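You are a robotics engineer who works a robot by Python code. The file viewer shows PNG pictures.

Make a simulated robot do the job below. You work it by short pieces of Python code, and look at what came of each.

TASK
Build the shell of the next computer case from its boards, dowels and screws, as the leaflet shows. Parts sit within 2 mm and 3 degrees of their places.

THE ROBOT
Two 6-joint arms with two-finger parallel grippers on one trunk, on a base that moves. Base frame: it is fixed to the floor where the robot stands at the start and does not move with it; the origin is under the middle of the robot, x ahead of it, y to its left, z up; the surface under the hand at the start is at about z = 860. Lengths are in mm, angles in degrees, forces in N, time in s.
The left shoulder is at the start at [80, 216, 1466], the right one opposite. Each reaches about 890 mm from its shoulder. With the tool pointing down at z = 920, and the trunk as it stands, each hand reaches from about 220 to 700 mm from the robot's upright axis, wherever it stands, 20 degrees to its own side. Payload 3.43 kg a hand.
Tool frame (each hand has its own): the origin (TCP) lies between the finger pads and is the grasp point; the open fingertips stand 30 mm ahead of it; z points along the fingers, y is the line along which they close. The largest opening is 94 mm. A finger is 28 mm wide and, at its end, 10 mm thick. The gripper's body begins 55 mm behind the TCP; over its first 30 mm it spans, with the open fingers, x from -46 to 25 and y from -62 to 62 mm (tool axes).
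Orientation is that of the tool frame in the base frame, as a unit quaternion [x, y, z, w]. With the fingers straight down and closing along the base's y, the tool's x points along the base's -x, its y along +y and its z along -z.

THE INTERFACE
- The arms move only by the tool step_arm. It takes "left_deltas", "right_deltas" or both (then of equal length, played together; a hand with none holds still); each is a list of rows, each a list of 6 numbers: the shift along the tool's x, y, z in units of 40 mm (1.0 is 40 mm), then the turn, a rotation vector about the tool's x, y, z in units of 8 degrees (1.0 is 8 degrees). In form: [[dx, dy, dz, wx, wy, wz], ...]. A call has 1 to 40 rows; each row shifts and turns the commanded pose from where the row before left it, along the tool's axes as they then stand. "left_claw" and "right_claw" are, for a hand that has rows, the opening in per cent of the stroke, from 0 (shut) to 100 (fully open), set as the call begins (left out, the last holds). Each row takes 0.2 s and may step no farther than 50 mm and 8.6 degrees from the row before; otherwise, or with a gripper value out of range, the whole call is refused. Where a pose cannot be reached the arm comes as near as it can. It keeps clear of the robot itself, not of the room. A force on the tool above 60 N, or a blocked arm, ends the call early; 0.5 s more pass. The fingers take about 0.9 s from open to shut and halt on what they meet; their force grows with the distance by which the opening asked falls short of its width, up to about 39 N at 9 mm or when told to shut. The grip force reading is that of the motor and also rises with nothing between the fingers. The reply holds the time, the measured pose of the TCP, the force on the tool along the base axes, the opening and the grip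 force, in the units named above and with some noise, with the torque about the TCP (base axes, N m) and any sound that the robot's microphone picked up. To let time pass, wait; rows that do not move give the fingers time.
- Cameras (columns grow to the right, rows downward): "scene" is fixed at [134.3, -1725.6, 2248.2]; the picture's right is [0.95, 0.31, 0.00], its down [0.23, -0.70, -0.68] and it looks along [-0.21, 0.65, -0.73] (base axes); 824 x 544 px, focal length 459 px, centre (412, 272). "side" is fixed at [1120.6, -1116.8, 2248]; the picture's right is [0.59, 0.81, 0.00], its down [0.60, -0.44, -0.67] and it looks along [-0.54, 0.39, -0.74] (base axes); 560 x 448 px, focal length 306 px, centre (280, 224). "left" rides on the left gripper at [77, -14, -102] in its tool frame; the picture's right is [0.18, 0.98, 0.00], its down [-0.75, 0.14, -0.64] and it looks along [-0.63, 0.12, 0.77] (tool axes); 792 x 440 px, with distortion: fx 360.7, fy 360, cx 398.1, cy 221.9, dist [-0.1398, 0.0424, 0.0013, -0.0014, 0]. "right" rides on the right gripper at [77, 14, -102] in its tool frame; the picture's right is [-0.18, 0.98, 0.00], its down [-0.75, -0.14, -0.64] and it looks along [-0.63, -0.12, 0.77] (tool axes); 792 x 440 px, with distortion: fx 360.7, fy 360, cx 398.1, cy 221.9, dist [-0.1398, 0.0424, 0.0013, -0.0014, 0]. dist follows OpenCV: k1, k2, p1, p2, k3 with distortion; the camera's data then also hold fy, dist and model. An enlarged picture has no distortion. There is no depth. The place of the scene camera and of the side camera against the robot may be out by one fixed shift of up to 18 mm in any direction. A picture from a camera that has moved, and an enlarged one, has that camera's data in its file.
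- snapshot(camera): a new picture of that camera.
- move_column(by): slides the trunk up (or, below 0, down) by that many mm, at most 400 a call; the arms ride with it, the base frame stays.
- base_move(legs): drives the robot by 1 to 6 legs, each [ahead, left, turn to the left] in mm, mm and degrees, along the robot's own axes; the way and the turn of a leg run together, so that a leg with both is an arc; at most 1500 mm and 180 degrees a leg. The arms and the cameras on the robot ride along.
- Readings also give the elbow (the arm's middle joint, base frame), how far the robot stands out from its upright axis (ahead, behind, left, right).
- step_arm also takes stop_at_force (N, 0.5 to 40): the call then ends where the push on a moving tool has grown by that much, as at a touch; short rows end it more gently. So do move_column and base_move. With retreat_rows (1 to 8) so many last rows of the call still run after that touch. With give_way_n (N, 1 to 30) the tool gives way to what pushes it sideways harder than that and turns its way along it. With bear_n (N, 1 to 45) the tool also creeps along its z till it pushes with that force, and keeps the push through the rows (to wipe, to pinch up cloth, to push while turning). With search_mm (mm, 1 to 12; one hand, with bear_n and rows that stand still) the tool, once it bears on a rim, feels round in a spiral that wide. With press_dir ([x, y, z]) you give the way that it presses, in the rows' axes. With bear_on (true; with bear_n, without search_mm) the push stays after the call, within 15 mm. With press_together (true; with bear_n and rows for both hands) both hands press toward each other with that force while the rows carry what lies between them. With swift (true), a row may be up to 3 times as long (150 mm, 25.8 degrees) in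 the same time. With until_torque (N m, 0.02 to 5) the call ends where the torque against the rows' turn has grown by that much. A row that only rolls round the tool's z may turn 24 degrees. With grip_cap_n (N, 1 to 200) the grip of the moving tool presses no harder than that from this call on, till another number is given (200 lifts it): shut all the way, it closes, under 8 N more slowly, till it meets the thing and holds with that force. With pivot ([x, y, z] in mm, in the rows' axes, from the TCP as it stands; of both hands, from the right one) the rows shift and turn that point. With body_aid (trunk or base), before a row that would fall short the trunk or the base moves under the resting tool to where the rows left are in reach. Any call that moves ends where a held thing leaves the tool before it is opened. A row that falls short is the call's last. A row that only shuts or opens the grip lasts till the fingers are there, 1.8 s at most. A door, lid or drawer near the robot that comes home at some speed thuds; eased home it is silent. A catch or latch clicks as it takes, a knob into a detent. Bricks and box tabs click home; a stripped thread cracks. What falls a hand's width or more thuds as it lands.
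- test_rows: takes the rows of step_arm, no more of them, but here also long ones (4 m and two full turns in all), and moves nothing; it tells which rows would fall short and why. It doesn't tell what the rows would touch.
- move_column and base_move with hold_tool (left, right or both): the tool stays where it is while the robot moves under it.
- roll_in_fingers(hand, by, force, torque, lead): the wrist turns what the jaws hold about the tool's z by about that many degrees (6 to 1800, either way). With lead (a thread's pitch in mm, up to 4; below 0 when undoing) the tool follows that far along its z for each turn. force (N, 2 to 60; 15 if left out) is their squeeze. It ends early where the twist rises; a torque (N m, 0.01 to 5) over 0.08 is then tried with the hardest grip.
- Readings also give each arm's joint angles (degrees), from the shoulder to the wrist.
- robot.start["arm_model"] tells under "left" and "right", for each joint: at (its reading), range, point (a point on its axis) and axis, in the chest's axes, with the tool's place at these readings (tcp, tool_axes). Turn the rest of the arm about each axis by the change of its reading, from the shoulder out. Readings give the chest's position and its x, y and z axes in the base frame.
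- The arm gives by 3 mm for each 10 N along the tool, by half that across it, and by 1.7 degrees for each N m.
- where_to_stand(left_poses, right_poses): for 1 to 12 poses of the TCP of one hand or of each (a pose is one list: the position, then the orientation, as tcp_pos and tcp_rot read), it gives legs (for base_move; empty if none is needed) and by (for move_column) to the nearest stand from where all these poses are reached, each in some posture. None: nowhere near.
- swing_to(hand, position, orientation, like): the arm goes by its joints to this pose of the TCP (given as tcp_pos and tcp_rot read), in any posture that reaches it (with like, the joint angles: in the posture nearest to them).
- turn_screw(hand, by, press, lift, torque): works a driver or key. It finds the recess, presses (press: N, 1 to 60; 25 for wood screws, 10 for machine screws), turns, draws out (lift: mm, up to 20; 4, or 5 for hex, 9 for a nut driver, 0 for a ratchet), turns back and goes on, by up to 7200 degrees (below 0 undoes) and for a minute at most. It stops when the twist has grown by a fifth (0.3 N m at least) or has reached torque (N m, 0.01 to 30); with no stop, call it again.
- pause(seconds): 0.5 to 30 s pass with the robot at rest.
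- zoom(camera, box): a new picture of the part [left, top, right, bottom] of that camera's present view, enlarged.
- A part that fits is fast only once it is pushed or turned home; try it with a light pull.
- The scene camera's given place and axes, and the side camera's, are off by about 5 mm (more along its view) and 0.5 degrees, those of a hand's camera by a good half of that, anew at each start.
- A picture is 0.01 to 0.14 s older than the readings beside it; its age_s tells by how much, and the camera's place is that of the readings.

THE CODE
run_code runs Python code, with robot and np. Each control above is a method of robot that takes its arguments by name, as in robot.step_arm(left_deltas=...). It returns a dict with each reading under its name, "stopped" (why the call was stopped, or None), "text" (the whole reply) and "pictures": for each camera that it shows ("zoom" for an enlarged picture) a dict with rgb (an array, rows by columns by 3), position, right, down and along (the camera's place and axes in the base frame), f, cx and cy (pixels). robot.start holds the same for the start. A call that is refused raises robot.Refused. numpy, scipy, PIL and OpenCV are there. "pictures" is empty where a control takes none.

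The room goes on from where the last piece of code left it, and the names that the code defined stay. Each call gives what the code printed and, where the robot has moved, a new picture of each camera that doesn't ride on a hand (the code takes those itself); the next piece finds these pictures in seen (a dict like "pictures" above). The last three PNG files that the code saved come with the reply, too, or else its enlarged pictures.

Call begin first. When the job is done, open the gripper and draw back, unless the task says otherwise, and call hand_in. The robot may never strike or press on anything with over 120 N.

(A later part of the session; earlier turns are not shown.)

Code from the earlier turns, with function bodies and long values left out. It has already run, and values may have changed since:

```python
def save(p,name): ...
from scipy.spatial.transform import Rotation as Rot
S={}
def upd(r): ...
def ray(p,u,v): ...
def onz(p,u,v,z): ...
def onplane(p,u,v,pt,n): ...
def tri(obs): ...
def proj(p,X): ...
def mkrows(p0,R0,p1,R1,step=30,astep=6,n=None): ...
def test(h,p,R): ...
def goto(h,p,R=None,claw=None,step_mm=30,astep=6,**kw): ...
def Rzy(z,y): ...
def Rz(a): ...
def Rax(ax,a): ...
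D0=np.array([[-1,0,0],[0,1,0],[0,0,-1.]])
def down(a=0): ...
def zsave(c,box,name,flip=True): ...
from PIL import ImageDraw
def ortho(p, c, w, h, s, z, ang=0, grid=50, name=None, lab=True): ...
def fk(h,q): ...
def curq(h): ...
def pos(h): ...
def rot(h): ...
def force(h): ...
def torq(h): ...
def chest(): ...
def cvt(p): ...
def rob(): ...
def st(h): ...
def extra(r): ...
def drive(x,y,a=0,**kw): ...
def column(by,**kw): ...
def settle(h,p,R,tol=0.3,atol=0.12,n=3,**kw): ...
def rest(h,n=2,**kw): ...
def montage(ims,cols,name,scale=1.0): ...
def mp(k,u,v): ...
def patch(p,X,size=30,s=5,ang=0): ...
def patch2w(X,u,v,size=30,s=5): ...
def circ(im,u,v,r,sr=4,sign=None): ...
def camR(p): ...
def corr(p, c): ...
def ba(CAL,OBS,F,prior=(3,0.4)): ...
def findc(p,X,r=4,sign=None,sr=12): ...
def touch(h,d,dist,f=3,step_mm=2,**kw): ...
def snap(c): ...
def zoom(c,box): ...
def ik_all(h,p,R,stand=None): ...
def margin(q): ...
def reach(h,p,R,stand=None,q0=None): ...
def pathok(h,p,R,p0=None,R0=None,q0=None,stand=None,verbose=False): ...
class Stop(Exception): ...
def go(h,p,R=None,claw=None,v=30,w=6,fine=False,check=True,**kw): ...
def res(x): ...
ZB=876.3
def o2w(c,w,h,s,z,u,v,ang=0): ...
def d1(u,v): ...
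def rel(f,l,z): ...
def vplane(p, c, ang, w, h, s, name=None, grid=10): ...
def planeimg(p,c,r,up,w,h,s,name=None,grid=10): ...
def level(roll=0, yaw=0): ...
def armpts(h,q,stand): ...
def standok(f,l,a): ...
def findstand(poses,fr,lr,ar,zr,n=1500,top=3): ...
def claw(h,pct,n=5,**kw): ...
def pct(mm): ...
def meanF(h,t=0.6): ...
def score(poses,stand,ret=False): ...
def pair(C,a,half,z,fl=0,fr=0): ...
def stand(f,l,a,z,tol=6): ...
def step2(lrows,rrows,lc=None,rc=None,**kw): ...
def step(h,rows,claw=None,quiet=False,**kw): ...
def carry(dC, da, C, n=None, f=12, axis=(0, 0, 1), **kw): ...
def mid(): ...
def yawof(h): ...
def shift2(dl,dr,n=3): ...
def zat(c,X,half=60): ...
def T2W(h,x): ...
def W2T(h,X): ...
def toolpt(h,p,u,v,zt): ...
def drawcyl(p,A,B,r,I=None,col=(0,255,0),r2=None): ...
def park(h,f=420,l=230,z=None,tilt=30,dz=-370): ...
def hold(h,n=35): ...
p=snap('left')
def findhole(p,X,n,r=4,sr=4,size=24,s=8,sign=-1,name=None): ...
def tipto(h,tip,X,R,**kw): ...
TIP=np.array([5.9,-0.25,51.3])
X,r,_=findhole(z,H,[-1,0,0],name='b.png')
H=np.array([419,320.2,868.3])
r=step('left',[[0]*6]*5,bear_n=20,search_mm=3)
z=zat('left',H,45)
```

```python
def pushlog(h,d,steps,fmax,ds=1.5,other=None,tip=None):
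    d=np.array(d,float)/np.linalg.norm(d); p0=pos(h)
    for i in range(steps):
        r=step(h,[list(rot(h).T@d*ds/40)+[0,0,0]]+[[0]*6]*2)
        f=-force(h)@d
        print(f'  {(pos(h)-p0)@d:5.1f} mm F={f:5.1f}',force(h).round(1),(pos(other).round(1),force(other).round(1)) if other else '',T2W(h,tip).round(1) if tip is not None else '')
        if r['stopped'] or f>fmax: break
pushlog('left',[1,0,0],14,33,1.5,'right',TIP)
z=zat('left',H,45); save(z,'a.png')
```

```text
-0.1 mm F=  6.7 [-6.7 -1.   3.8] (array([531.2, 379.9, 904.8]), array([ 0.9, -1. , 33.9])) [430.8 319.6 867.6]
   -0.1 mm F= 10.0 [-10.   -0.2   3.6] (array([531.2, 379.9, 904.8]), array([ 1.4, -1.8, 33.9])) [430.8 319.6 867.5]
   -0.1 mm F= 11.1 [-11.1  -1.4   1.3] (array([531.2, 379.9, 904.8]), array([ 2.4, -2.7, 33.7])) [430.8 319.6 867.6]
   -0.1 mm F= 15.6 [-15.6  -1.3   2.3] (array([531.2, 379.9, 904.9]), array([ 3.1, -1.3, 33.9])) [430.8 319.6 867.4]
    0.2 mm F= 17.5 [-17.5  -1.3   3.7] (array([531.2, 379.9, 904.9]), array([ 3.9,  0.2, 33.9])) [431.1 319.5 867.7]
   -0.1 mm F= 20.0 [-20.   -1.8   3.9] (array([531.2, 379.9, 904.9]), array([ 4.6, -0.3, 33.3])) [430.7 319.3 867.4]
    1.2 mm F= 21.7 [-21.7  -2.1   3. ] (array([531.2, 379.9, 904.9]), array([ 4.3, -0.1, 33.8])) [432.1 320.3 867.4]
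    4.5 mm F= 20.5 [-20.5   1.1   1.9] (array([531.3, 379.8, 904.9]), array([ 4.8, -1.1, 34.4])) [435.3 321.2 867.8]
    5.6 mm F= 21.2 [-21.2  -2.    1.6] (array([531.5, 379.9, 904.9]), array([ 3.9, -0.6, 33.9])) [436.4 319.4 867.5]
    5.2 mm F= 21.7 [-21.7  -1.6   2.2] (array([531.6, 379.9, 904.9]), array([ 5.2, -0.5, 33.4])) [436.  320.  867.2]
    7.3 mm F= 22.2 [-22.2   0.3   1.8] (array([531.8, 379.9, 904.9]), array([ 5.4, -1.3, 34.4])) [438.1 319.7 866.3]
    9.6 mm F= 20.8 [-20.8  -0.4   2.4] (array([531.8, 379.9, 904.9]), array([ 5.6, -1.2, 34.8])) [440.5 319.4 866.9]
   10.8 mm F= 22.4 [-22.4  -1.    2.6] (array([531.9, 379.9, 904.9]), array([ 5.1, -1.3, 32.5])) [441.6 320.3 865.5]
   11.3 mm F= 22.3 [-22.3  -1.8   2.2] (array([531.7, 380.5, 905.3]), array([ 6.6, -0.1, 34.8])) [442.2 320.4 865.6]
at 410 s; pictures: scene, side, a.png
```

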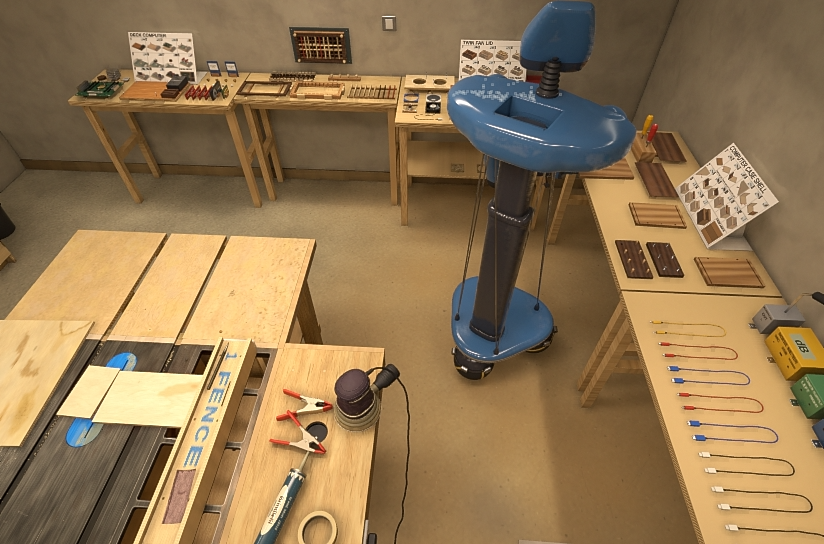

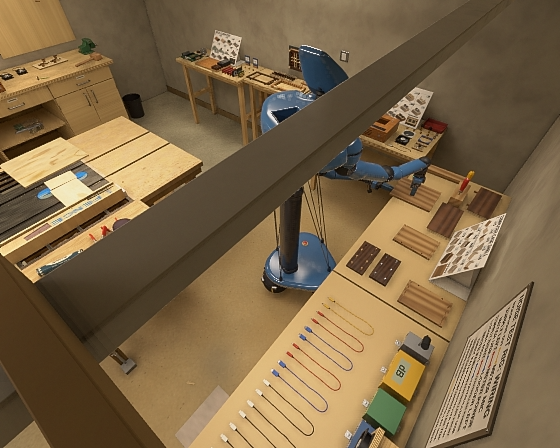

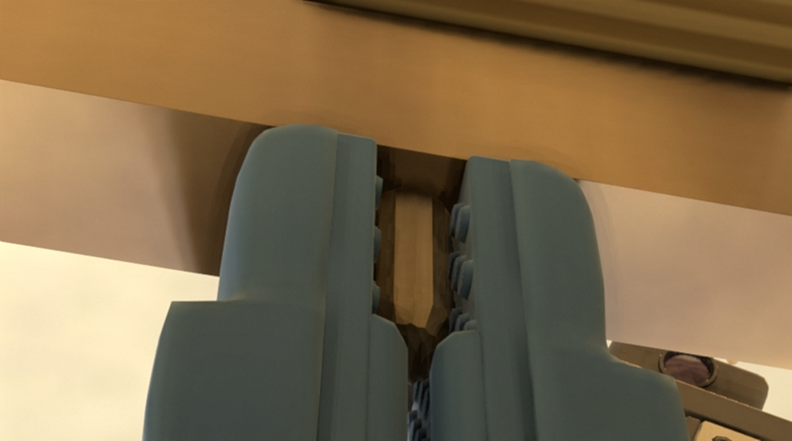

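```python
step('left',[[0,0,-6/40,0,0,0],[0]*6]); print(st('left'))
claw('left',40,4); go('left',[350,320,874],level(0),v=15); rest('left',2)
z=zat('left',H+[-8,0,0],45); 
I=drawcyl(z,H,H+[-10,0,0],4); drawcyl(z,H+[-15,0,0],H+[-20,0,0],4,I,(255,0,0)).save('a.png')
print(findhole(snap('left'),[419,380.5,868.3],[-1,0,0],r=1.3,sr=3)[:2])
```

```text
left p=[389.9 319.  872.7] z=[ 1.    -0.001 -0.006] y=[ 0.001  1.    -0.003] F=[-12.1   0.1   1.9] T=[0.01 0.03 0.15] w=6.3 g=38.7 J=[ -11.   10.   69.   99.  -48. -104.]
(array([419.   , 381.852, 867.245]), np.float64(1.0145665494694827))
at 414 s; pictures: scene, side, a.png
```

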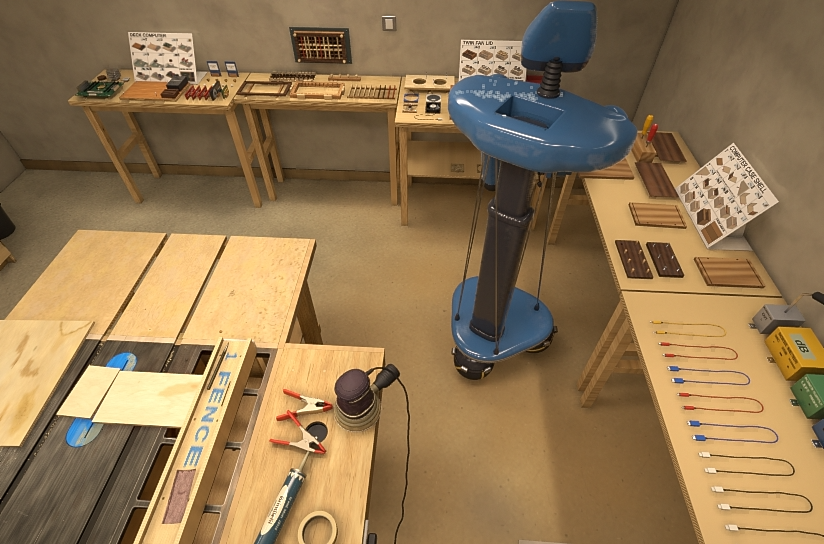

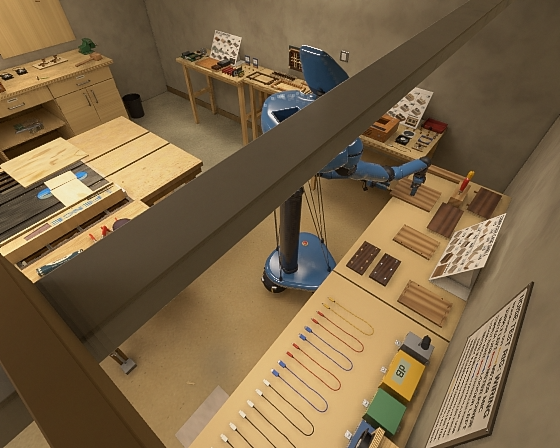

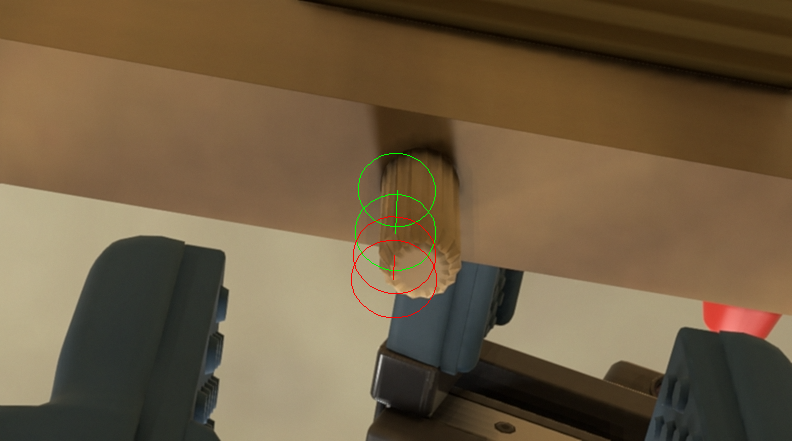

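```python
hold('right',45)
claw('left',0,5); go('left',[364,321.5,868.3],level(0),fine=True)
touch('left',[1,0,0],12,3,1); print(st('left'))
pushlog('left',[1,0,0],14,42,2.0,'right',[0,0,30])
```

```text
right p=[532.9 380.9 904.1] z=[ 0.002  0.002 -1.   ] y=[-0.348  0.938  0.001] F=[ 1.4 -4.3 45.6] T=[-0.79  0.21  0.04] w=69.7 g=0.0 J=[ -8.  55.  34.  -0. -90.  46.]
  >> stopped in row 11 (left hand): touch
left p=[373.1 318.7 870. ] z=[ 1.    -0.004 -0.003] y=[ 0.004  1.    -0.001] F=[-0.1 -0.1  0.4] T=[-0.03  0.01  0.  ] w=0.0 g=28.7 J=[  -9.    8.   71.   99.  -50. -104.]
    0.0 mm F=  2.3 [-2.3 -0.4  0.1] (array([532.8, 381. , 904.1]), array([ 1.9, -3.5, 45. ])) [403.1 318.9 869.8]
   -0.3 mm F=  6.5 [-6.5 -0.8  1. ] (array([532.8, 381. , 904.1]), array([ 4.9, -2.2, 44.5])) [402.8 319.5 870.6]
   -0.9 mm F= 11.7 [-11.7  -3.3  -0.6] (array([532.8, 381. , 904.1]), array([ 5.5, -2.2, 42.6])) [402.2 319.8 868.3]
   -0.9 mm F= 17.2 [-17.2  -2.9  -0.5] (array([532.8, 381. , 904.2]), array([ 7.4, -1.8, 41.9])) [402.3 319.8 868.3]
   -0.7 mm F= 20.7 [-20.7  -2.1   0.9] (array([532.7, 381. , 904.2]), array([ 8.2, -2.8, 43. ])) [402.4 319.9 868.2]
    1.6 mm F= 23.2 [-23.2  -2.7   1.4] (array([532.7, 381. , 904.2]), array([ 8.2, -3.4, 44. ])) [404.8 321.6 868.7]
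    2.0 mm F= 26.9 [-26.9  -1.7   1.4] (array([532.8, 381. , 904.2]), array([ 8.9, -2.3, 43.9])) [405.1 319.9 868.7]
    3.5 mm F= 28.2 [-28.2  -2.1   2. ] (array([532.8, 381. , 904.2]), array([ 8.5, -2.3, 43.6])) [406.7 319.9 868.1]
    7.0 mm F= 28.3 [-28.3  -3.9   1.9] (array([533.2, 380.9, 905.5]), array([10.5, -1.3, 42.9])) [410.1 320.5 868. ]
    7.2 mm F= 30.5 [-30.5  -3.7   0.8] (array([533.3, 381. , 905.5]), array([11.9,  0.3, 44.5])) [410.4 320.5 868. ]
    7.7 mm F= 30.3 [-30.3  -2.6   1.6] (array([533.3, 383.3, 905.7]), array([12.8,  0.5, 43.2])) [410.8 319.9 869.3]
    9.8 mm F= 33.9 [-33.9  -2.4   2.7] (array([533.6, 383.4, 905.7]), array([13.7, -0.7, 43.2])) [412.9 318.7 868.6]
   13.3 mm F= 31.8 [-31.8  -4.2   4.4] (array([535.2, 382. , 905. ]), array([17.7,  2.8, 43.7])) [416.4 319.5 867.9]
   13.4 mm F= 34.2 [-34.2  -6.    5.1] (array([535.2, 382. , 905. ]), array([18.4,  4.4, 43.1])) [416.6 319.6 868. ]
at 433 s; pictures: scene, side
```

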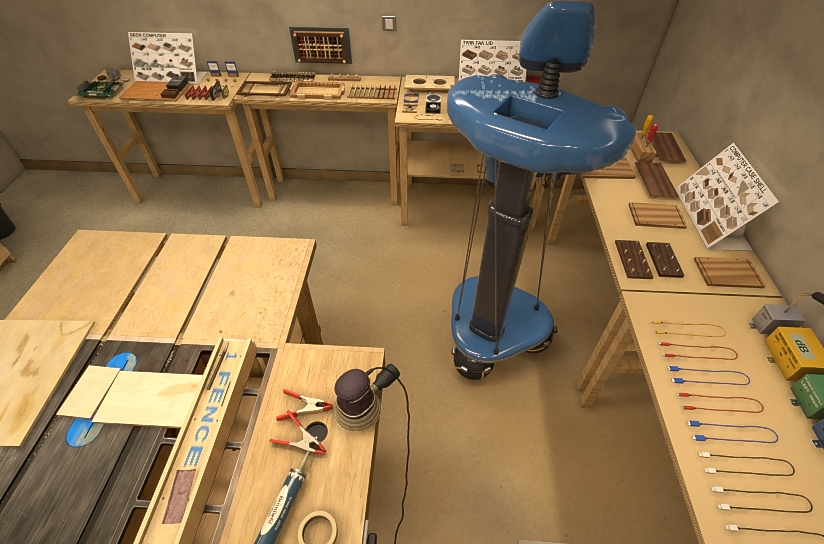

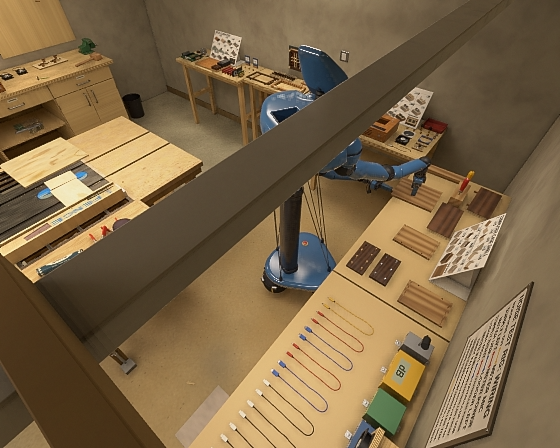

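```python
step('left',[[0,0,-8/40,0,0,0]]*3); claw('left',60,3); go('left',[345,325,876],level(0),v=15); rest('left',2)
z=zat('left',H+[-4,0,0],45); 
I=drawcyl(z,H,H+[-10,0,0],4); drawcyl(z,H+[-15,0,0],H+[-20,0,0],4,I,(255,0,0)).save('a.png')
go('left',[340,380,975],Rax([0,1,0],-25)@down(0),claw=100); rest('left',2)
p=snap('left'); ortho(p,[460,380],280,140,4,ZB,0,grid=10,name='b.png'); print(st('right'))
```

```text
right p=[535.4 382.1 904.8] z=[ 0.012  0.007 -1.   ] y=[-0.354  0.935  0.002] F=[ 9.8  0.  46.4] T=[-0.82  0.04  0.34] w=70.0 g=0.3 J=[ -8.  56.  34.  -0. -89.  46.]
at 442 s; pictures: scene, side, a.png, b.png
```

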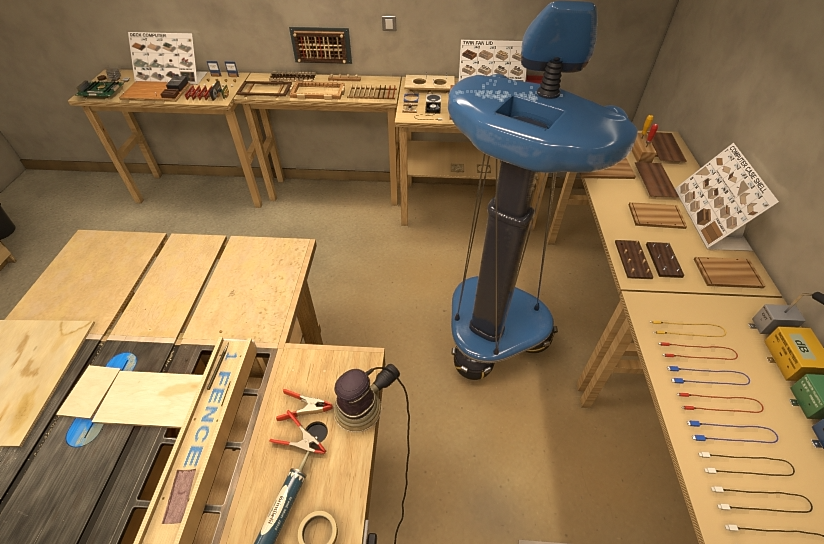

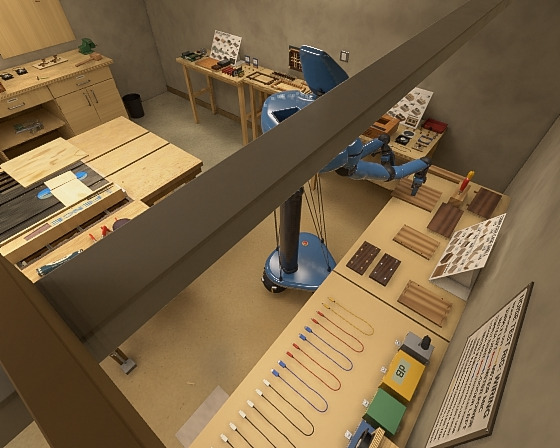

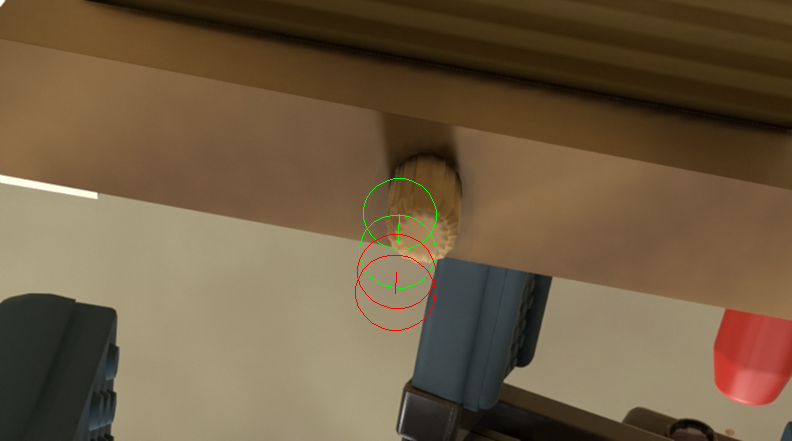

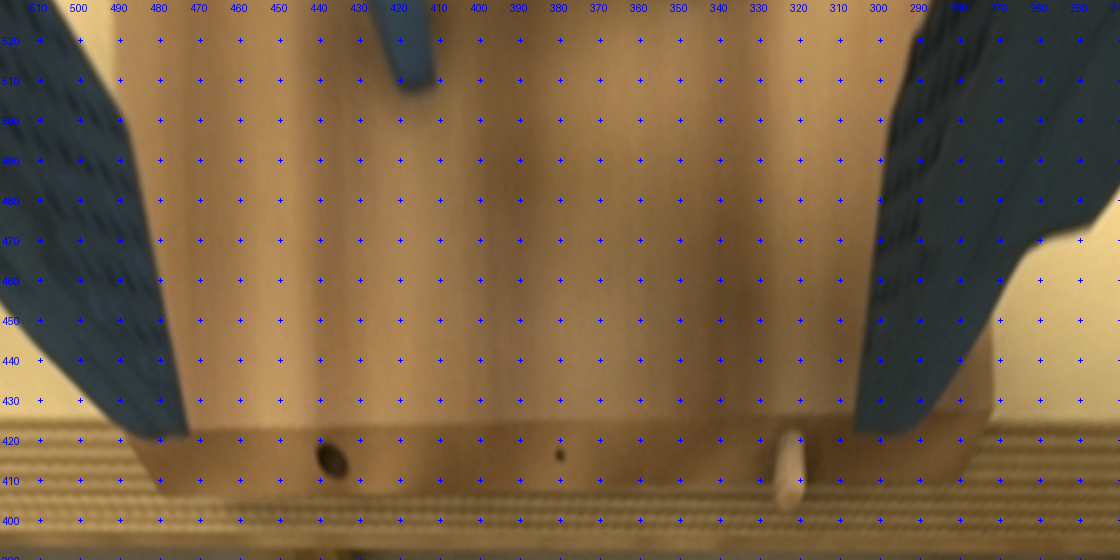

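```python
go('right',pos('right')+[-1,0,50],down(20),v=10)
def standok(f,l,a):
    R=Rz(a)
    if f>250: return False
    for w in ([125,225],[125,-225],[-250,0]):
        x=R@np.array([w[0],w[1],0])+[f,l,0]
        if x[0]+115>470 and not(-280<x[1]<530 and x[0]<520): return False
        if x[1]+115>745: return False
        if x[0]-115<-430 and x[1]-115<-700: return False
    return True
L0=515
poses=[('left',[190,L0,868],level(0)),('left',[330,L0-60,868],level(0)),('left',[390,L0+60,868],level(0)),('left',[390,L0-60,868],level(0)),('right',[700,L0+30,891],down(0)),('right',[700,L0-30,950],down(0)),('right',[560,L0,950],down(0))]
sB=findstand(poses,(0,250),(-100,300),(30,100),(1250,1500),n=500,top=3)
```

```text
9.7 [ 250.   -2.   64. 1391.] [[42, 10, 54, 83, -105, -117], [19, -3, 69, 93, -84, -114], [13, 24, 32, 97, -79, -125], [7, -1, 67, 97, -74, -115], [-4, 51, 27, 0, -79, 69], [-2, 35, 69, 0, -104, 66], [-17, 33, 72, 0, -105, 81]]
9.4 [ 213.   18.   66. 1401.] [[35, 6, 57, -95, 100, 62], [9, -3, 68, 97, -76, -116], [5, 25, 27, 102, -75, -129], [-2, 0, 64, 102, -67, -118], [1, 49, 31, 0, -79, 65], [4, 33, 69, 0, -103, 62], [-11, 30, 76, 0, -106, 77]]
7.1 [ 158.  112.   70. 1434.] [[20, -5, 62, 90, -90, -123], [-16, -7, 64, 112, -60, -128], [-12, 21, 27, 113, -66, -137], [-26, -1, 58, 120, -53, -133], [15, 31, 57, 0, -88, 54], [19, 22, 82, 0, -104, 50], [3, 14, 93, 0, -108, 67]]
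at 444 s; pictures: scene, side
```

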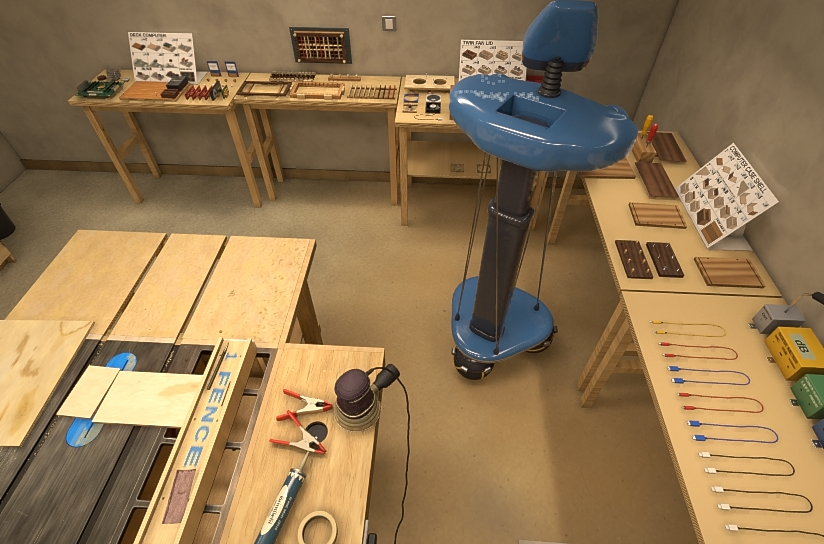

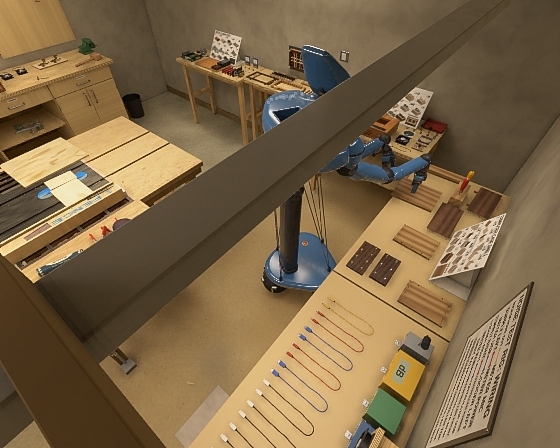

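```python
park('right'); park('left')
SB=(200,40,66,1405); stand(*SB)
go('right',[570,382,960],down(0),claw=100,w=8); go('right',[570,382,914],down(0),v=15)
touch('right',[0,0,-1],14,4,1); print(st('right'))
def drag(h,d,da=0,n=30,v=8):
    rows=[[0]*6]*3+mkrows(pos(h),rot(h),pos(h)+np.array(d,float),Rz(da)@rot(h),v,2)
    r=step(h,rows,bear_n=n); print(st(h))
drag('right',[-5,40,0])
go('left',[330,420,985],Rax([0,1,0],-25)@down(0),claw=100,w=8); rest('left',2)
p=snap('left'); ortho(p,[460,420],280,140,4,ZB,0,grid=10,name='b.png')
```

```text
col None  1403.8
drive None  [202.2  38.   65.9]
Traceback (most recent call last):
  File "code59", line 4, in <module>
    go('right',[570,382,960],down(0),claw=100,w=8); go('right',[570,382,914],down(0),v=15)
    ~~^^^^^^^^^^^^^^^^^^^^^^^^^^^^^^^^^^^^^^^^^^^^
  File "code24", line 24, in go
    if not ok: raise Stop(f'{h} to {p}: {m}')
               ^^^^^^^^^^^^^^^^^^^^^^^^^^^^^^
Stop: right to [570. 382. 960.]: limit at 0.71 [  -4.    3.  120.   -4. -115.   49.]
at 455 s; pictures: scene, side
```

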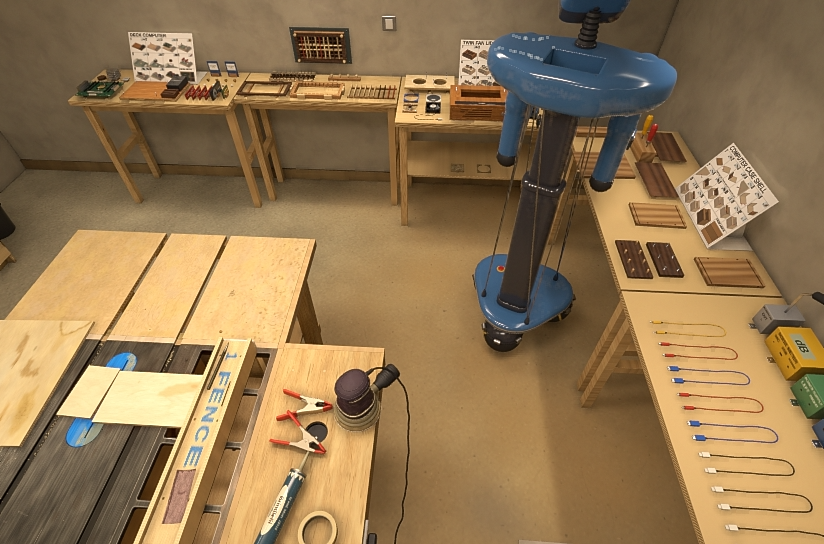

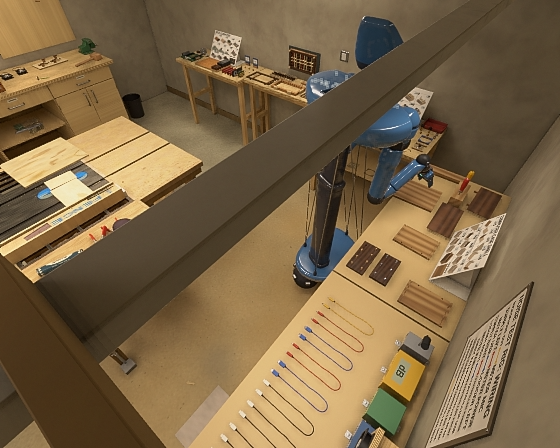

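```python
def rowsof(path):
    rows=[]
    for (p0,R0),(p1,R1) in zip(path[:-1],path[1:]):
        rows.append([float(x) for x in list(R0.T@(p1-p0)/40)+list(np.degrees(Rot.from_matrix(R0.T@R1).as_rotvec())/8)])
    return rows
HANDPTS=np.array([[14,57,30],[14,-57,30],[-14,57,30],[-14,-57,30],[25,62,-55],[25,-62,-55],[-46,62,-55],[-46,-62,-55],[95,55,-95],[95,-55,-95]])
def goj(h,p,R,claw=None,v=30,w=7,zmin=900,q1=None,fine=False,extra_pts=None,dry=False):
    p=np.array(p,float); c,C=chest(); qs=ik_all(h,pos(h),rot(h)); q0=min(qs,key=lambda q:np.abs(q-curq(h)).sum())
    if q1 is None: q1=reach(h,p,R,q0=q0)
    if q1 is None: raise Stop(f'{h} cannot reach {p}')
    def at(t):
        a,b,_=fk(h,q0+(q1-q0)*t); return C@a+c,C@b
    fine_=[at(t) for t in np.linspace(0,1,41)]
    dmax=max(max(np.linalg.norm(b[0]-a[0])/v,np.degrees(Rot.from_matrix(a[1].T@b[1]).magnitude())/w) for a,b in zip(fine_[:-1],fine_[1:]))
    n=max(1,int(np.ceil(dmax*40)))
    e0=pos(h)-fine_[0][0]; e1=p-fine_[-1][0]
    path=[(at(t)[0]+e0*(1-t)+e1*t,at(t)[1]) for t in np.linspace(0,1,n+1)]; path[0]=(pos(h),rot(h)); path[-1]=(p,R)
    pts=HANDPTS if extra_pts is None else np.vstack([HANDPTS,extra_pts])
    X=np.concatenate([a+pts@b.T for a,b in path]); over=X[X[:,0]>435]
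    zlo=over[:,2].min() if len(over) else 9999
    dev=max(np.linalg.norm(np.cross(a-path[0][0],p-path[0][0]))/max(1,np.linalg.norm(p-path[0][0])) for a,b in path)
    if dry: print('n',n,'zlo',round(zlo),'dev',round(dev),'box',X.min(0).round(),X.max(0).round(),q0.round(),q1.round()); return
    if zlo<zmin: raise Stop(f'{h} path too low: {zlo:.0f}')
    rows=rowsof(path)
    for i in range(0,len(rows),40):
        r=step(h,rows[i:i+40],claw)
        if r['stopped']: raise Stop(r['stopped'])
    if np.linalg.norm(pos(h)-p)>8: raise Stop(f'{h} ended at {pos(h)}')
    if fine: settle(h,p,R,tol=0.8 if fine is True else fine,atol=0.35,n=5)
def park(h,f=420,l=230,z=None,tilt=30,dz=-370,**kw):
    sg=1 if h=='left' else -1
    if z is None: z=S['chest position'][2]+dz
    goj(h,rel(f,sg*l,z),Rz(rob()[2])@Rax([0,1,0],-tilt)@D0,**kw)
def drag(h,d,da=0,n=30,v=8):
    rows=[[0]*6]*3+mkrows(pos(h),rot(h),pos(h)+np.array(d,float),Rz(da)@rot(h),v,2)
    r=step(h,rows,bear_n=n); print(st(h))
column(40)
goj('right',[570,385,935],down(0),claw=100); go('right',[570,385,914],down(0),v=15)
touch('right',[0,0,-1],14,4,1); print(st('right'))
drag('right',[-5,40,0])
goj('left',[330,420,985],Rax([0,1,0],-25)@down(0),claw=100); rest('left',2)
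p=snap('left'); ortho(p,[460,420],280,140,4,ZB,0,grid=10,name='b.png')
```

```text
col None  1443.8
  >> stopped in row 10 (right hand): touch
right p=[569.7 383.6 905.3] z=[-0.002  0.    -1.   ] y=[0.004 1.    0.   ] F=[ 1.1 -0.1  0.7] T=[ 0.06 -0.04 -0.01] w=94.0 g=0.0 J=[  -3.    5.   96.    0. -101.   69.]
  >> stops so far: 1, the hardest at 79 N | stopped in row 7 (right hand): the force on the tool passed its limit at 79 N (the readings are from after the stop); the commanded pose is now the measured one
right p=[570.1 399.6 904.1] z=[ 0.  0. -1.] y=[0.002 1.    0.   ] F=[-1.1  1.2  4.2] T=[-0.19  0.01 -0.08] w=93.9 g=0.1 J=[  -4.    7.   94.    0. -101.   70.]
  >> stops so far: 1, the hardest at 79 N
  >> stops so far: 1, the hardest at 79 N
at 467 s; hardest force stop 79 N; pictures: scene, side, b.png
```

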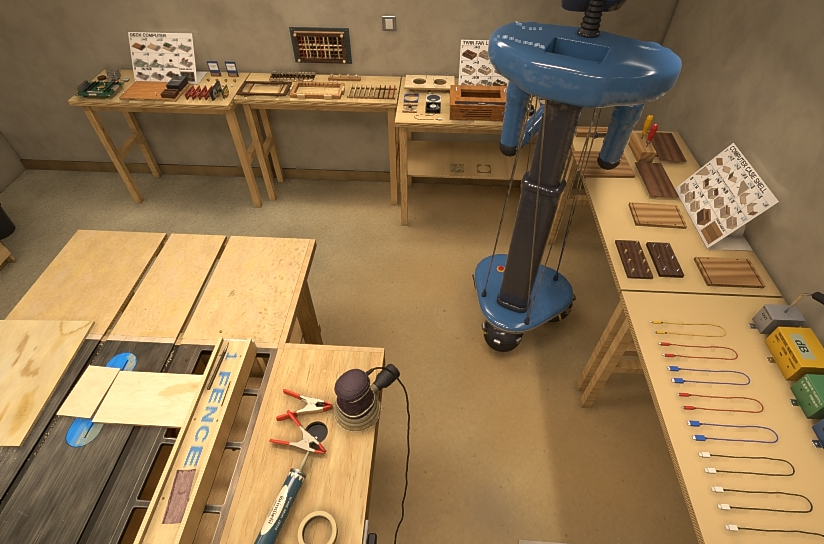

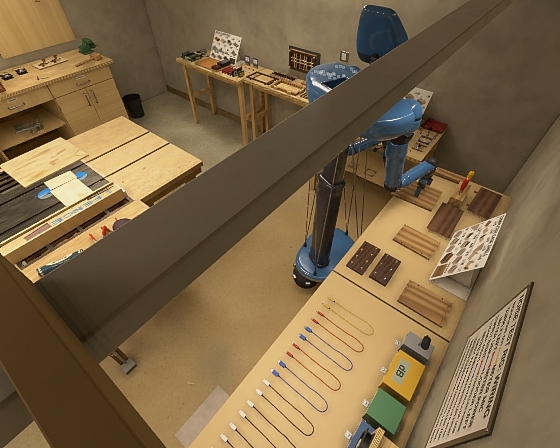

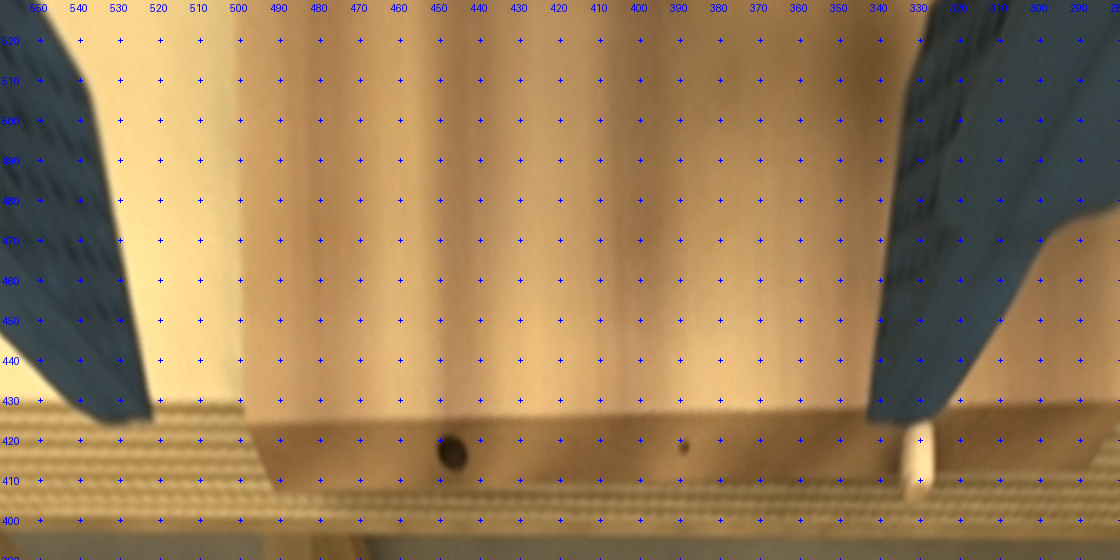

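```python
_extra0=extra
def extra(r):
    e=_extra0(r); parts=[x for x in e.split(' | ') if x and not (x.startswith('stops so far') and x==S.get('_stops'))]
    for x in parts:
        if x.startswith('stops so far'): S['_stops']=x
    return ' | '.join(parts)
go('right',pos('right')+[0,0,30],down(0),v=10)
park('left')
go('right',[561,330,935],down(90),w=8); go('right',[561,256,930],down(90),fine=True)
go('right',[561,256,894],down(90),v=8,stop_at_force=5); print(st('right'))
def push(h,p,R=None,fmax=12,v=5):
    r=go(h,p,R,v=v,stop_at_force=fmax); print(st(h)); return r
push('right',[561,515-110-14,894],down(90))
go('right',pos('right')+[0,-6,0],v=6); go('right',pos('right')+[0,0,45],v=15)
goj('left',[330,515,985],Rax([0,1,0],-25)@down(0),claw=100); rest('left',2)
p=snap('left'); ortho(p,[460,515],280,140,4,ZB,0,grid=10,name='b.png')
```

```text
>> stops so far: 1, the hardest at 79 N
right p=[560.4 253.8 894.9] z=[ 0.006 -0.001 -1.   ] y=[-1.    -0.002 -0.006] F=[ 1.   0.3 -0.4] T=[0.   0.   0.01] w=94.0 g=0.1 J=[   5.  -15.  114.   -0. -100.  -30.]
right p=[561.7 391.  894.6] z=[ 0.006 -0.001 -1.   ] y=[-1.    -0.001 -0.006] F=[-0.3 -2.   0.2] T=[-0.04 -0.03 -0.03] w=94.0 g=0.1 J=[ -5.   5.  94.  -0. -99. -20.]
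at 490 s; pictures: scene, side, b.png
```

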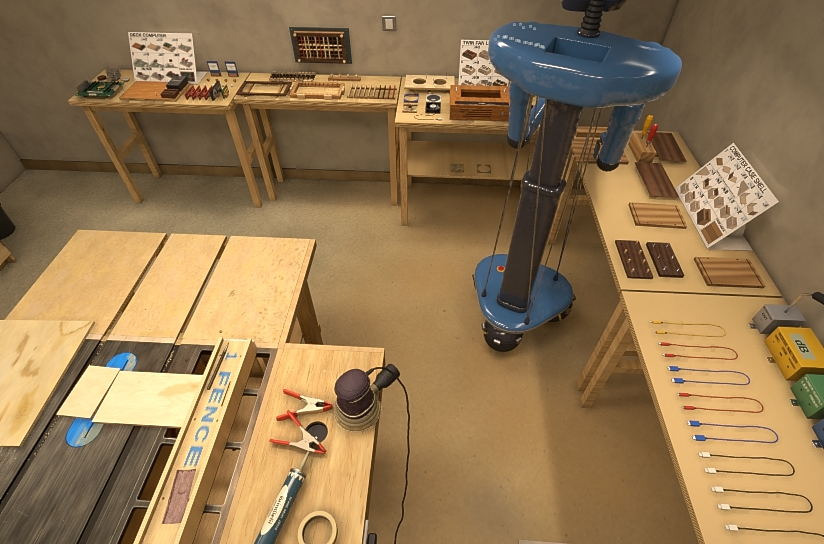

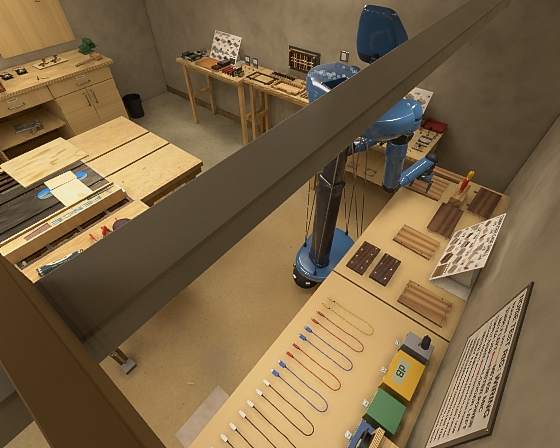

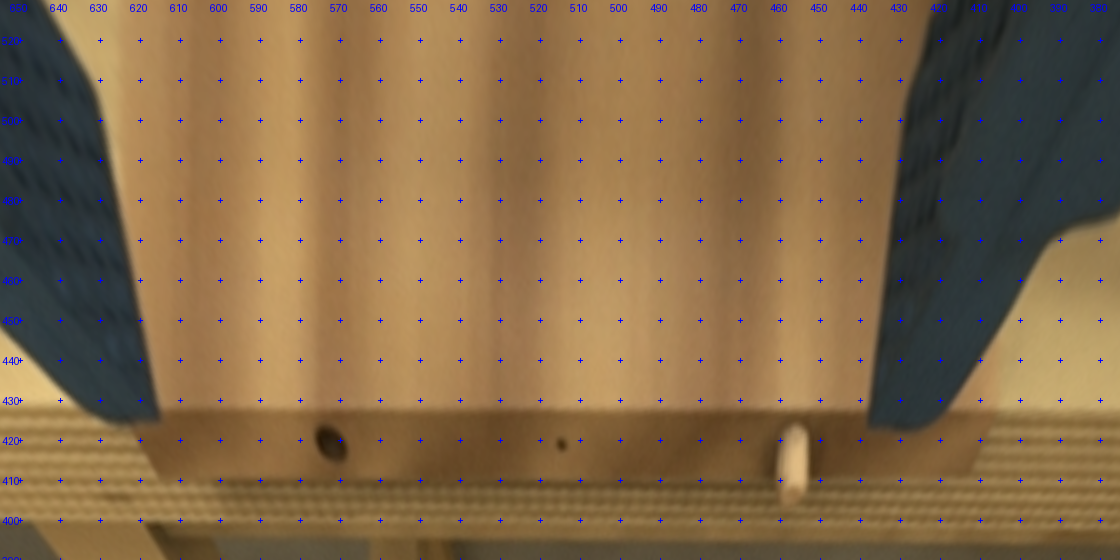

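```python
park('left')
Rb=Rax([0,1,0],-8)@down(0)
go('right',[620,450,940],down(20),w=8); go('right',[690,515,935],Rb); go('right',[714,515,930],Rb,v=10,fine=True)
p=snap('right'); ortho(p,[700,515],280,140,4,ZB,0,grid=10,name='a.png')
go('right',[714,515,895],Rb,v=6,stop_at_force=4); print(st('right'))
push('right',[687,515,895],Rb)
go('right',[692,500,894],down(0),v=4,w=2); push('right',[686,500,893],down(0))
save(snap('right'),'b.png')
```

```text
right p=[714.2 514.9 897. ] z=[ 0.141  0.001 -0.99 ] y=[0.003 1.    0.001] F=[ 0.7  0.5 -0.1] T=[-0.01  0.    0.01] w=94.0 g=0.1 J=[  3.  35.  49.  -7. -80.  64.]
right p=[686.3 513.8 894.5] z=[ 0.135  0.004 -0.991] y=[0.001 1.    0.004] F=[3.9 0.2 2.5] T=[ 0.02 -0.06 -0.03] w=94.0 g=0.1 J=[  1.  32.  54.  -7. -83.  66.]
right p=[688.  499.8 893.5] z=[ 0.004 -0.003 -1.   ] y=[ 0.002  1.    -0.003] F=[ 2.2 -0.6  0.2] T=[-0.05 -0.06 -0.01] w=94.0 g=0.1 J=[  4.  32.  54.  -0. -86.  62.]
at 505 s; pictures: scene, side, a.png, b.png
```

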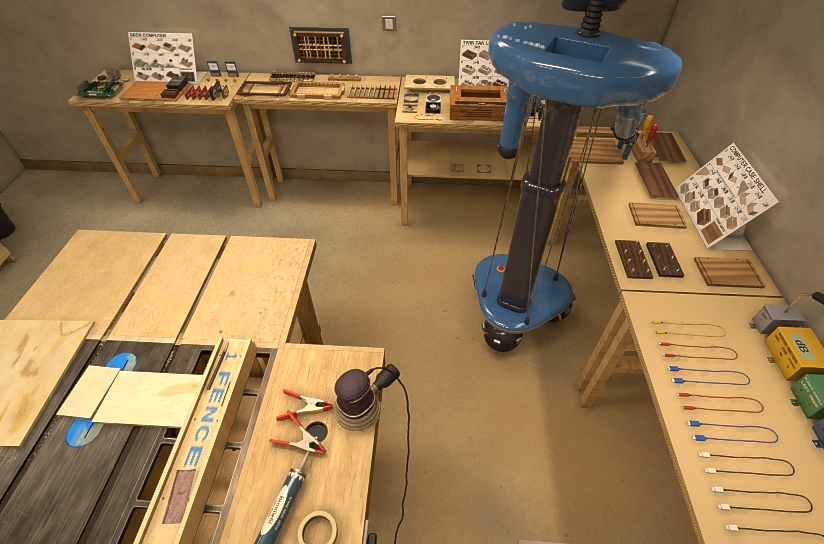

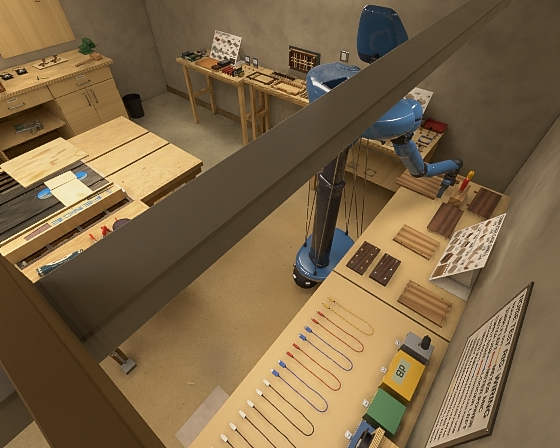

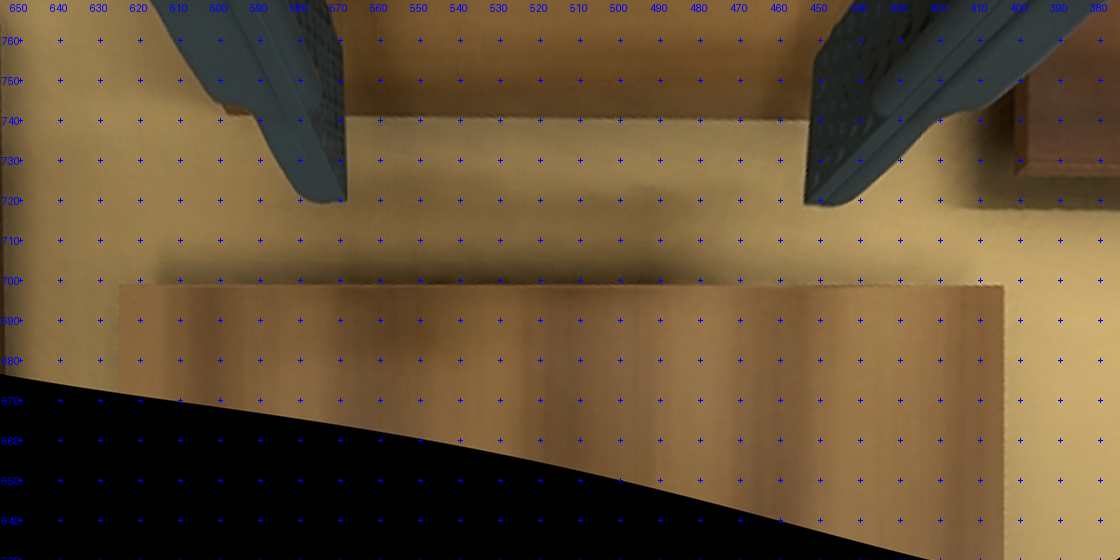

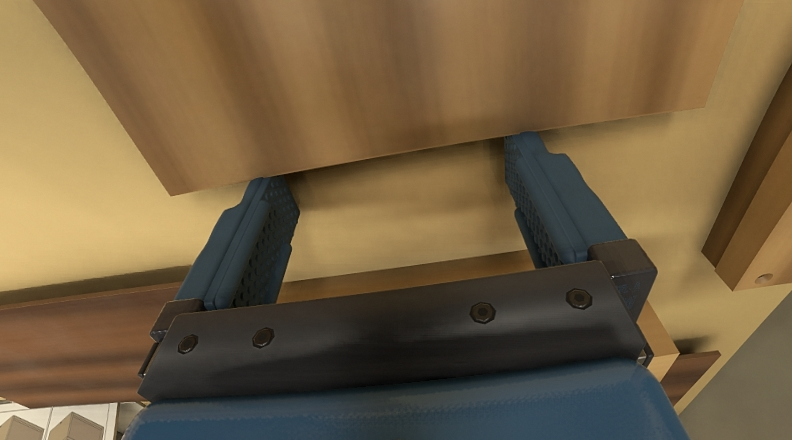

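```python
go('right',[693,500,894],down(0),v=4); go('right',[693,455,894],down(0),claw=pct(60),v=10); push('right',[687,455,893.5],down(0))
goj('left',[320,470,878],level(0),claw=100); rest('left',2)
p=snap('left'); vplane(p,[406,515,868.3],0,240,60,4,'a.png',10)
print(findhole(p,[406,515,868.3],[-1,0,0],r=1.2,sr=3)[:2])
go('left',[352,455,868.3],level(0),claw=0,fine=True)
touch('left',[1,0,0],20,3,1); print(st('left'))
def pushlog2(h,o,d,steps,fmax,ds=2.0):
    d=np.array(d,float)/np.linalg.norm(d); g0=(T2W(o,[0,0,22])-T2W(h,[0,0,30]))@d
    for i in range(steps):
        r=step2(*[[list(rot(k).T@d*(ds if k==h else -ds/2)/40)+[0,0,0]]+[[0]*6]*2 for k in('left','right')])
        f=-force(h)@d
        print(f'  closed {g0-(T2W(o,[0,0,22])-T2W(h,[0,0,30]))@d:5.1f} gap {(T2W(o,[0,0,22])-T2W(h,[0,0,30]))@d:6.1f} F={f:5.1f}',force(h).round(1),pos(o).round(1),force(o).round(1))
        if r['stopped'] or f>fmax: break
pushlog2('left','right',[1,0,0],14,46,2.0)
```

```text
right p=[686.5 455.4 893.4] z=[ 0.006 -0.003 -1.   ] y=[ 0.004  1.    -0.003] F=[1.8 0.  0.6] T=[ 0.02 -0.06 -0.08] w=60.1 g=0.1 J=[  6.  24.  67.  -0. -91.  60.]
(array([406.   , 517.402, 870.674]), np.float64(1.067221472916248))
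  >> stopped in row 7 (left hand): touch
left p=[359.  455.5 867. ] z=[ 1.     0.001 -0.004] y=[-0.001  1.     0.003] F=[-0.7  0.6 -0.5] T=[ 0.02  0.   -0.01] w=0.0 g=29.2 J=[  -0.    0.   55.  105.  -70. -128.]
  closed   0.1 gap  297.0 F=  2.1 [-2.1 -0.4 -0.8] [686.  455.2 893.2] [3.3 1.1 0.7]
  closed   0.2 gap  296.8 F=  8.2 [-8.2  0.7 -0.9] [685.9 455.2 893.3] [ 6.3 -0.3 -0.7]
  closed   0.6 gap  296.5 F= 11.9 [-11.9  -0.8   0.5] [686.1 454.8 893.3] [ 9.4  1.3 -1.8]
  closed   0.9 gap  296.1 F= 15.2 [-15.2  -0.3  -0.7] [686.1 456.  893.9] [14.  -0.3 -2. ]
  closed   0.5 gap  296.6 F= 20.2 [-20.2   0.8  -1.4] [686.4 455.6 894.2] [19.3 -0.  -2.7]
  closed   1.2 gap  295.9 F= 26.8 [-26.8   0.4  -1.3] [687.9 456.1 894.3] [26.3 -1.2 -2.1]
  closed   1.1 gap  296.0 F= 28.7 [-28.7   0.6  -2.2] [687.9 456.2 894.5] [28.8 -1.5 -1.9]
  closed   1.0 gap  296.0 F= 31.6 [-31.6   1.9   1.1] [688.1 456.6 894.7] [32.4 -1.7 -2. ]
  closed  -0.2 gap  297.3 F= 36.1 [-36.1   0.3  -1.3] [689.4 456.4 894.5] [34.1 -0.4 -1.4]
  closed   1.8 gap  295.3 F= 38.1 [-38.1   1.1  -0.9] [688.8 456.7 895.6] [36.9 -1.2 -1.2]
  closed   4.5 gap  292.6 F= 40.0 [-40.    1.3  -0.1] [687.4 455.3 897.7] [41.2 -2.4  0.2]
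  closed   4.4 gap  292.6 F= 43.6 [-43.6   1.4   1.3] [687.6 457.  897.3] [41.3 -0.1 -0.6]
  closed   6.8 gap  290.2 F= 46.1 [-46.1   2.1   0.7] [687.6 457.1 896.9] [44.4 -2.  -0.8]
at 529 s; pictures: scene, side, a.png
```

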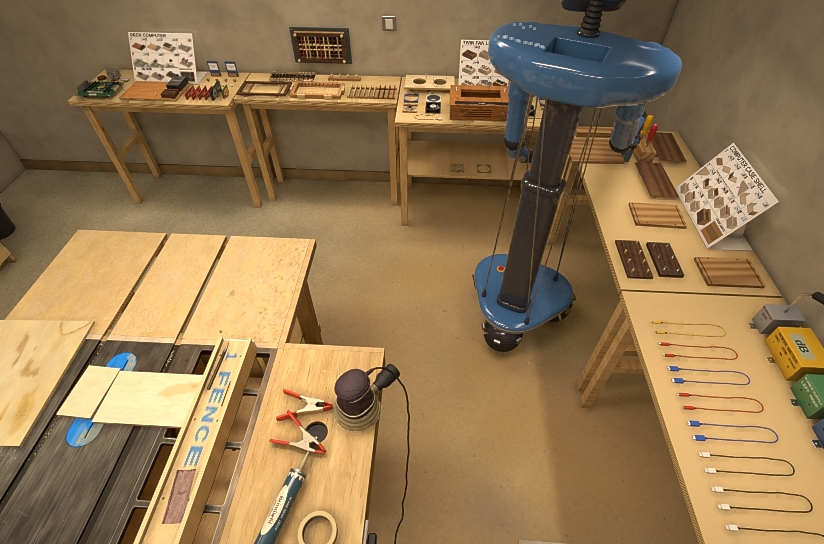

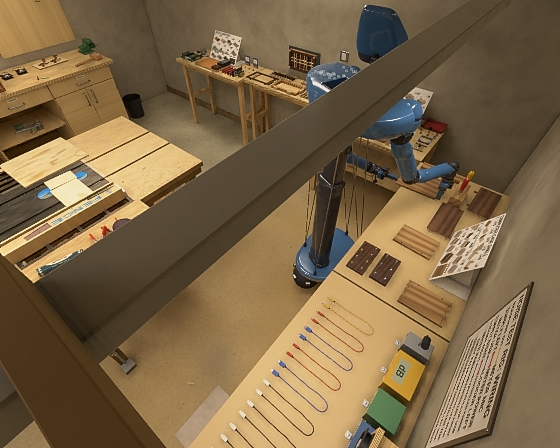

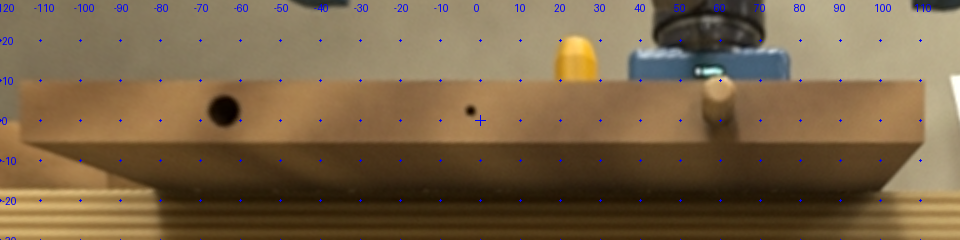

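```python
print(st('left'));print(st('right'))
z=zat('left',T2W('left',[0,0,30]),50); save(z,'a.png'); save(snap('right'),'b.png')
shift2([-18,0,0],[9,0,0],n=6); print(st('left'));print(st('right'))
go('left',pos('left')+[-20,0,8],level(0),claw=70,v=10); rest('left',3)
Z1=zat('left',[397,455,868],40); save(Z1,'c.png')
```

```text
left p=[368.4 455.3 865.8] z=[1.    0.002 0.004] y=[-0.002  1.    -0.005] F=[-46.1   2.1   0.7] T=[ 0.1  -0.1  -0.06] w=0.0 g=29.5 J=[  -2.    2.   52.  106.  -69. -129.]
right p=[687.6 457.1 896.9] z=[ 0.049  0.006 -0.999] y=[-0.008  1.     0.005] F=[44.4 -2.  -0.8] T=[ 0.04 -0.86  0.55] w=60.4 g=0.9 J=[  6.  23.  69.  -2. -91.  60.]
left p=[363.4 453.9 867.4] z=[ 1.    -0.001 -0.   ] y=[ 0.001  1.    -0.001] F=[-5.3  1.6 -0.5] T=[0.02 0.01 0.04] w=0.0 g=29.1 J=[  -1.    1.   53.  106.  -70. -128.]
right p=[686.  456.8 894.4] z=[ 0.01   0.001 -1.   ] y=[-0.     1.     0.001] F=[9.3 0.2 1.7] T=[-0.02 -0.14  0.29] w=59.9 g=0.2 J=[  6.  24.  68.  -1. -91.  60.]
at 532 s; pictures: scene, side, a.png, b.png, c.png
```

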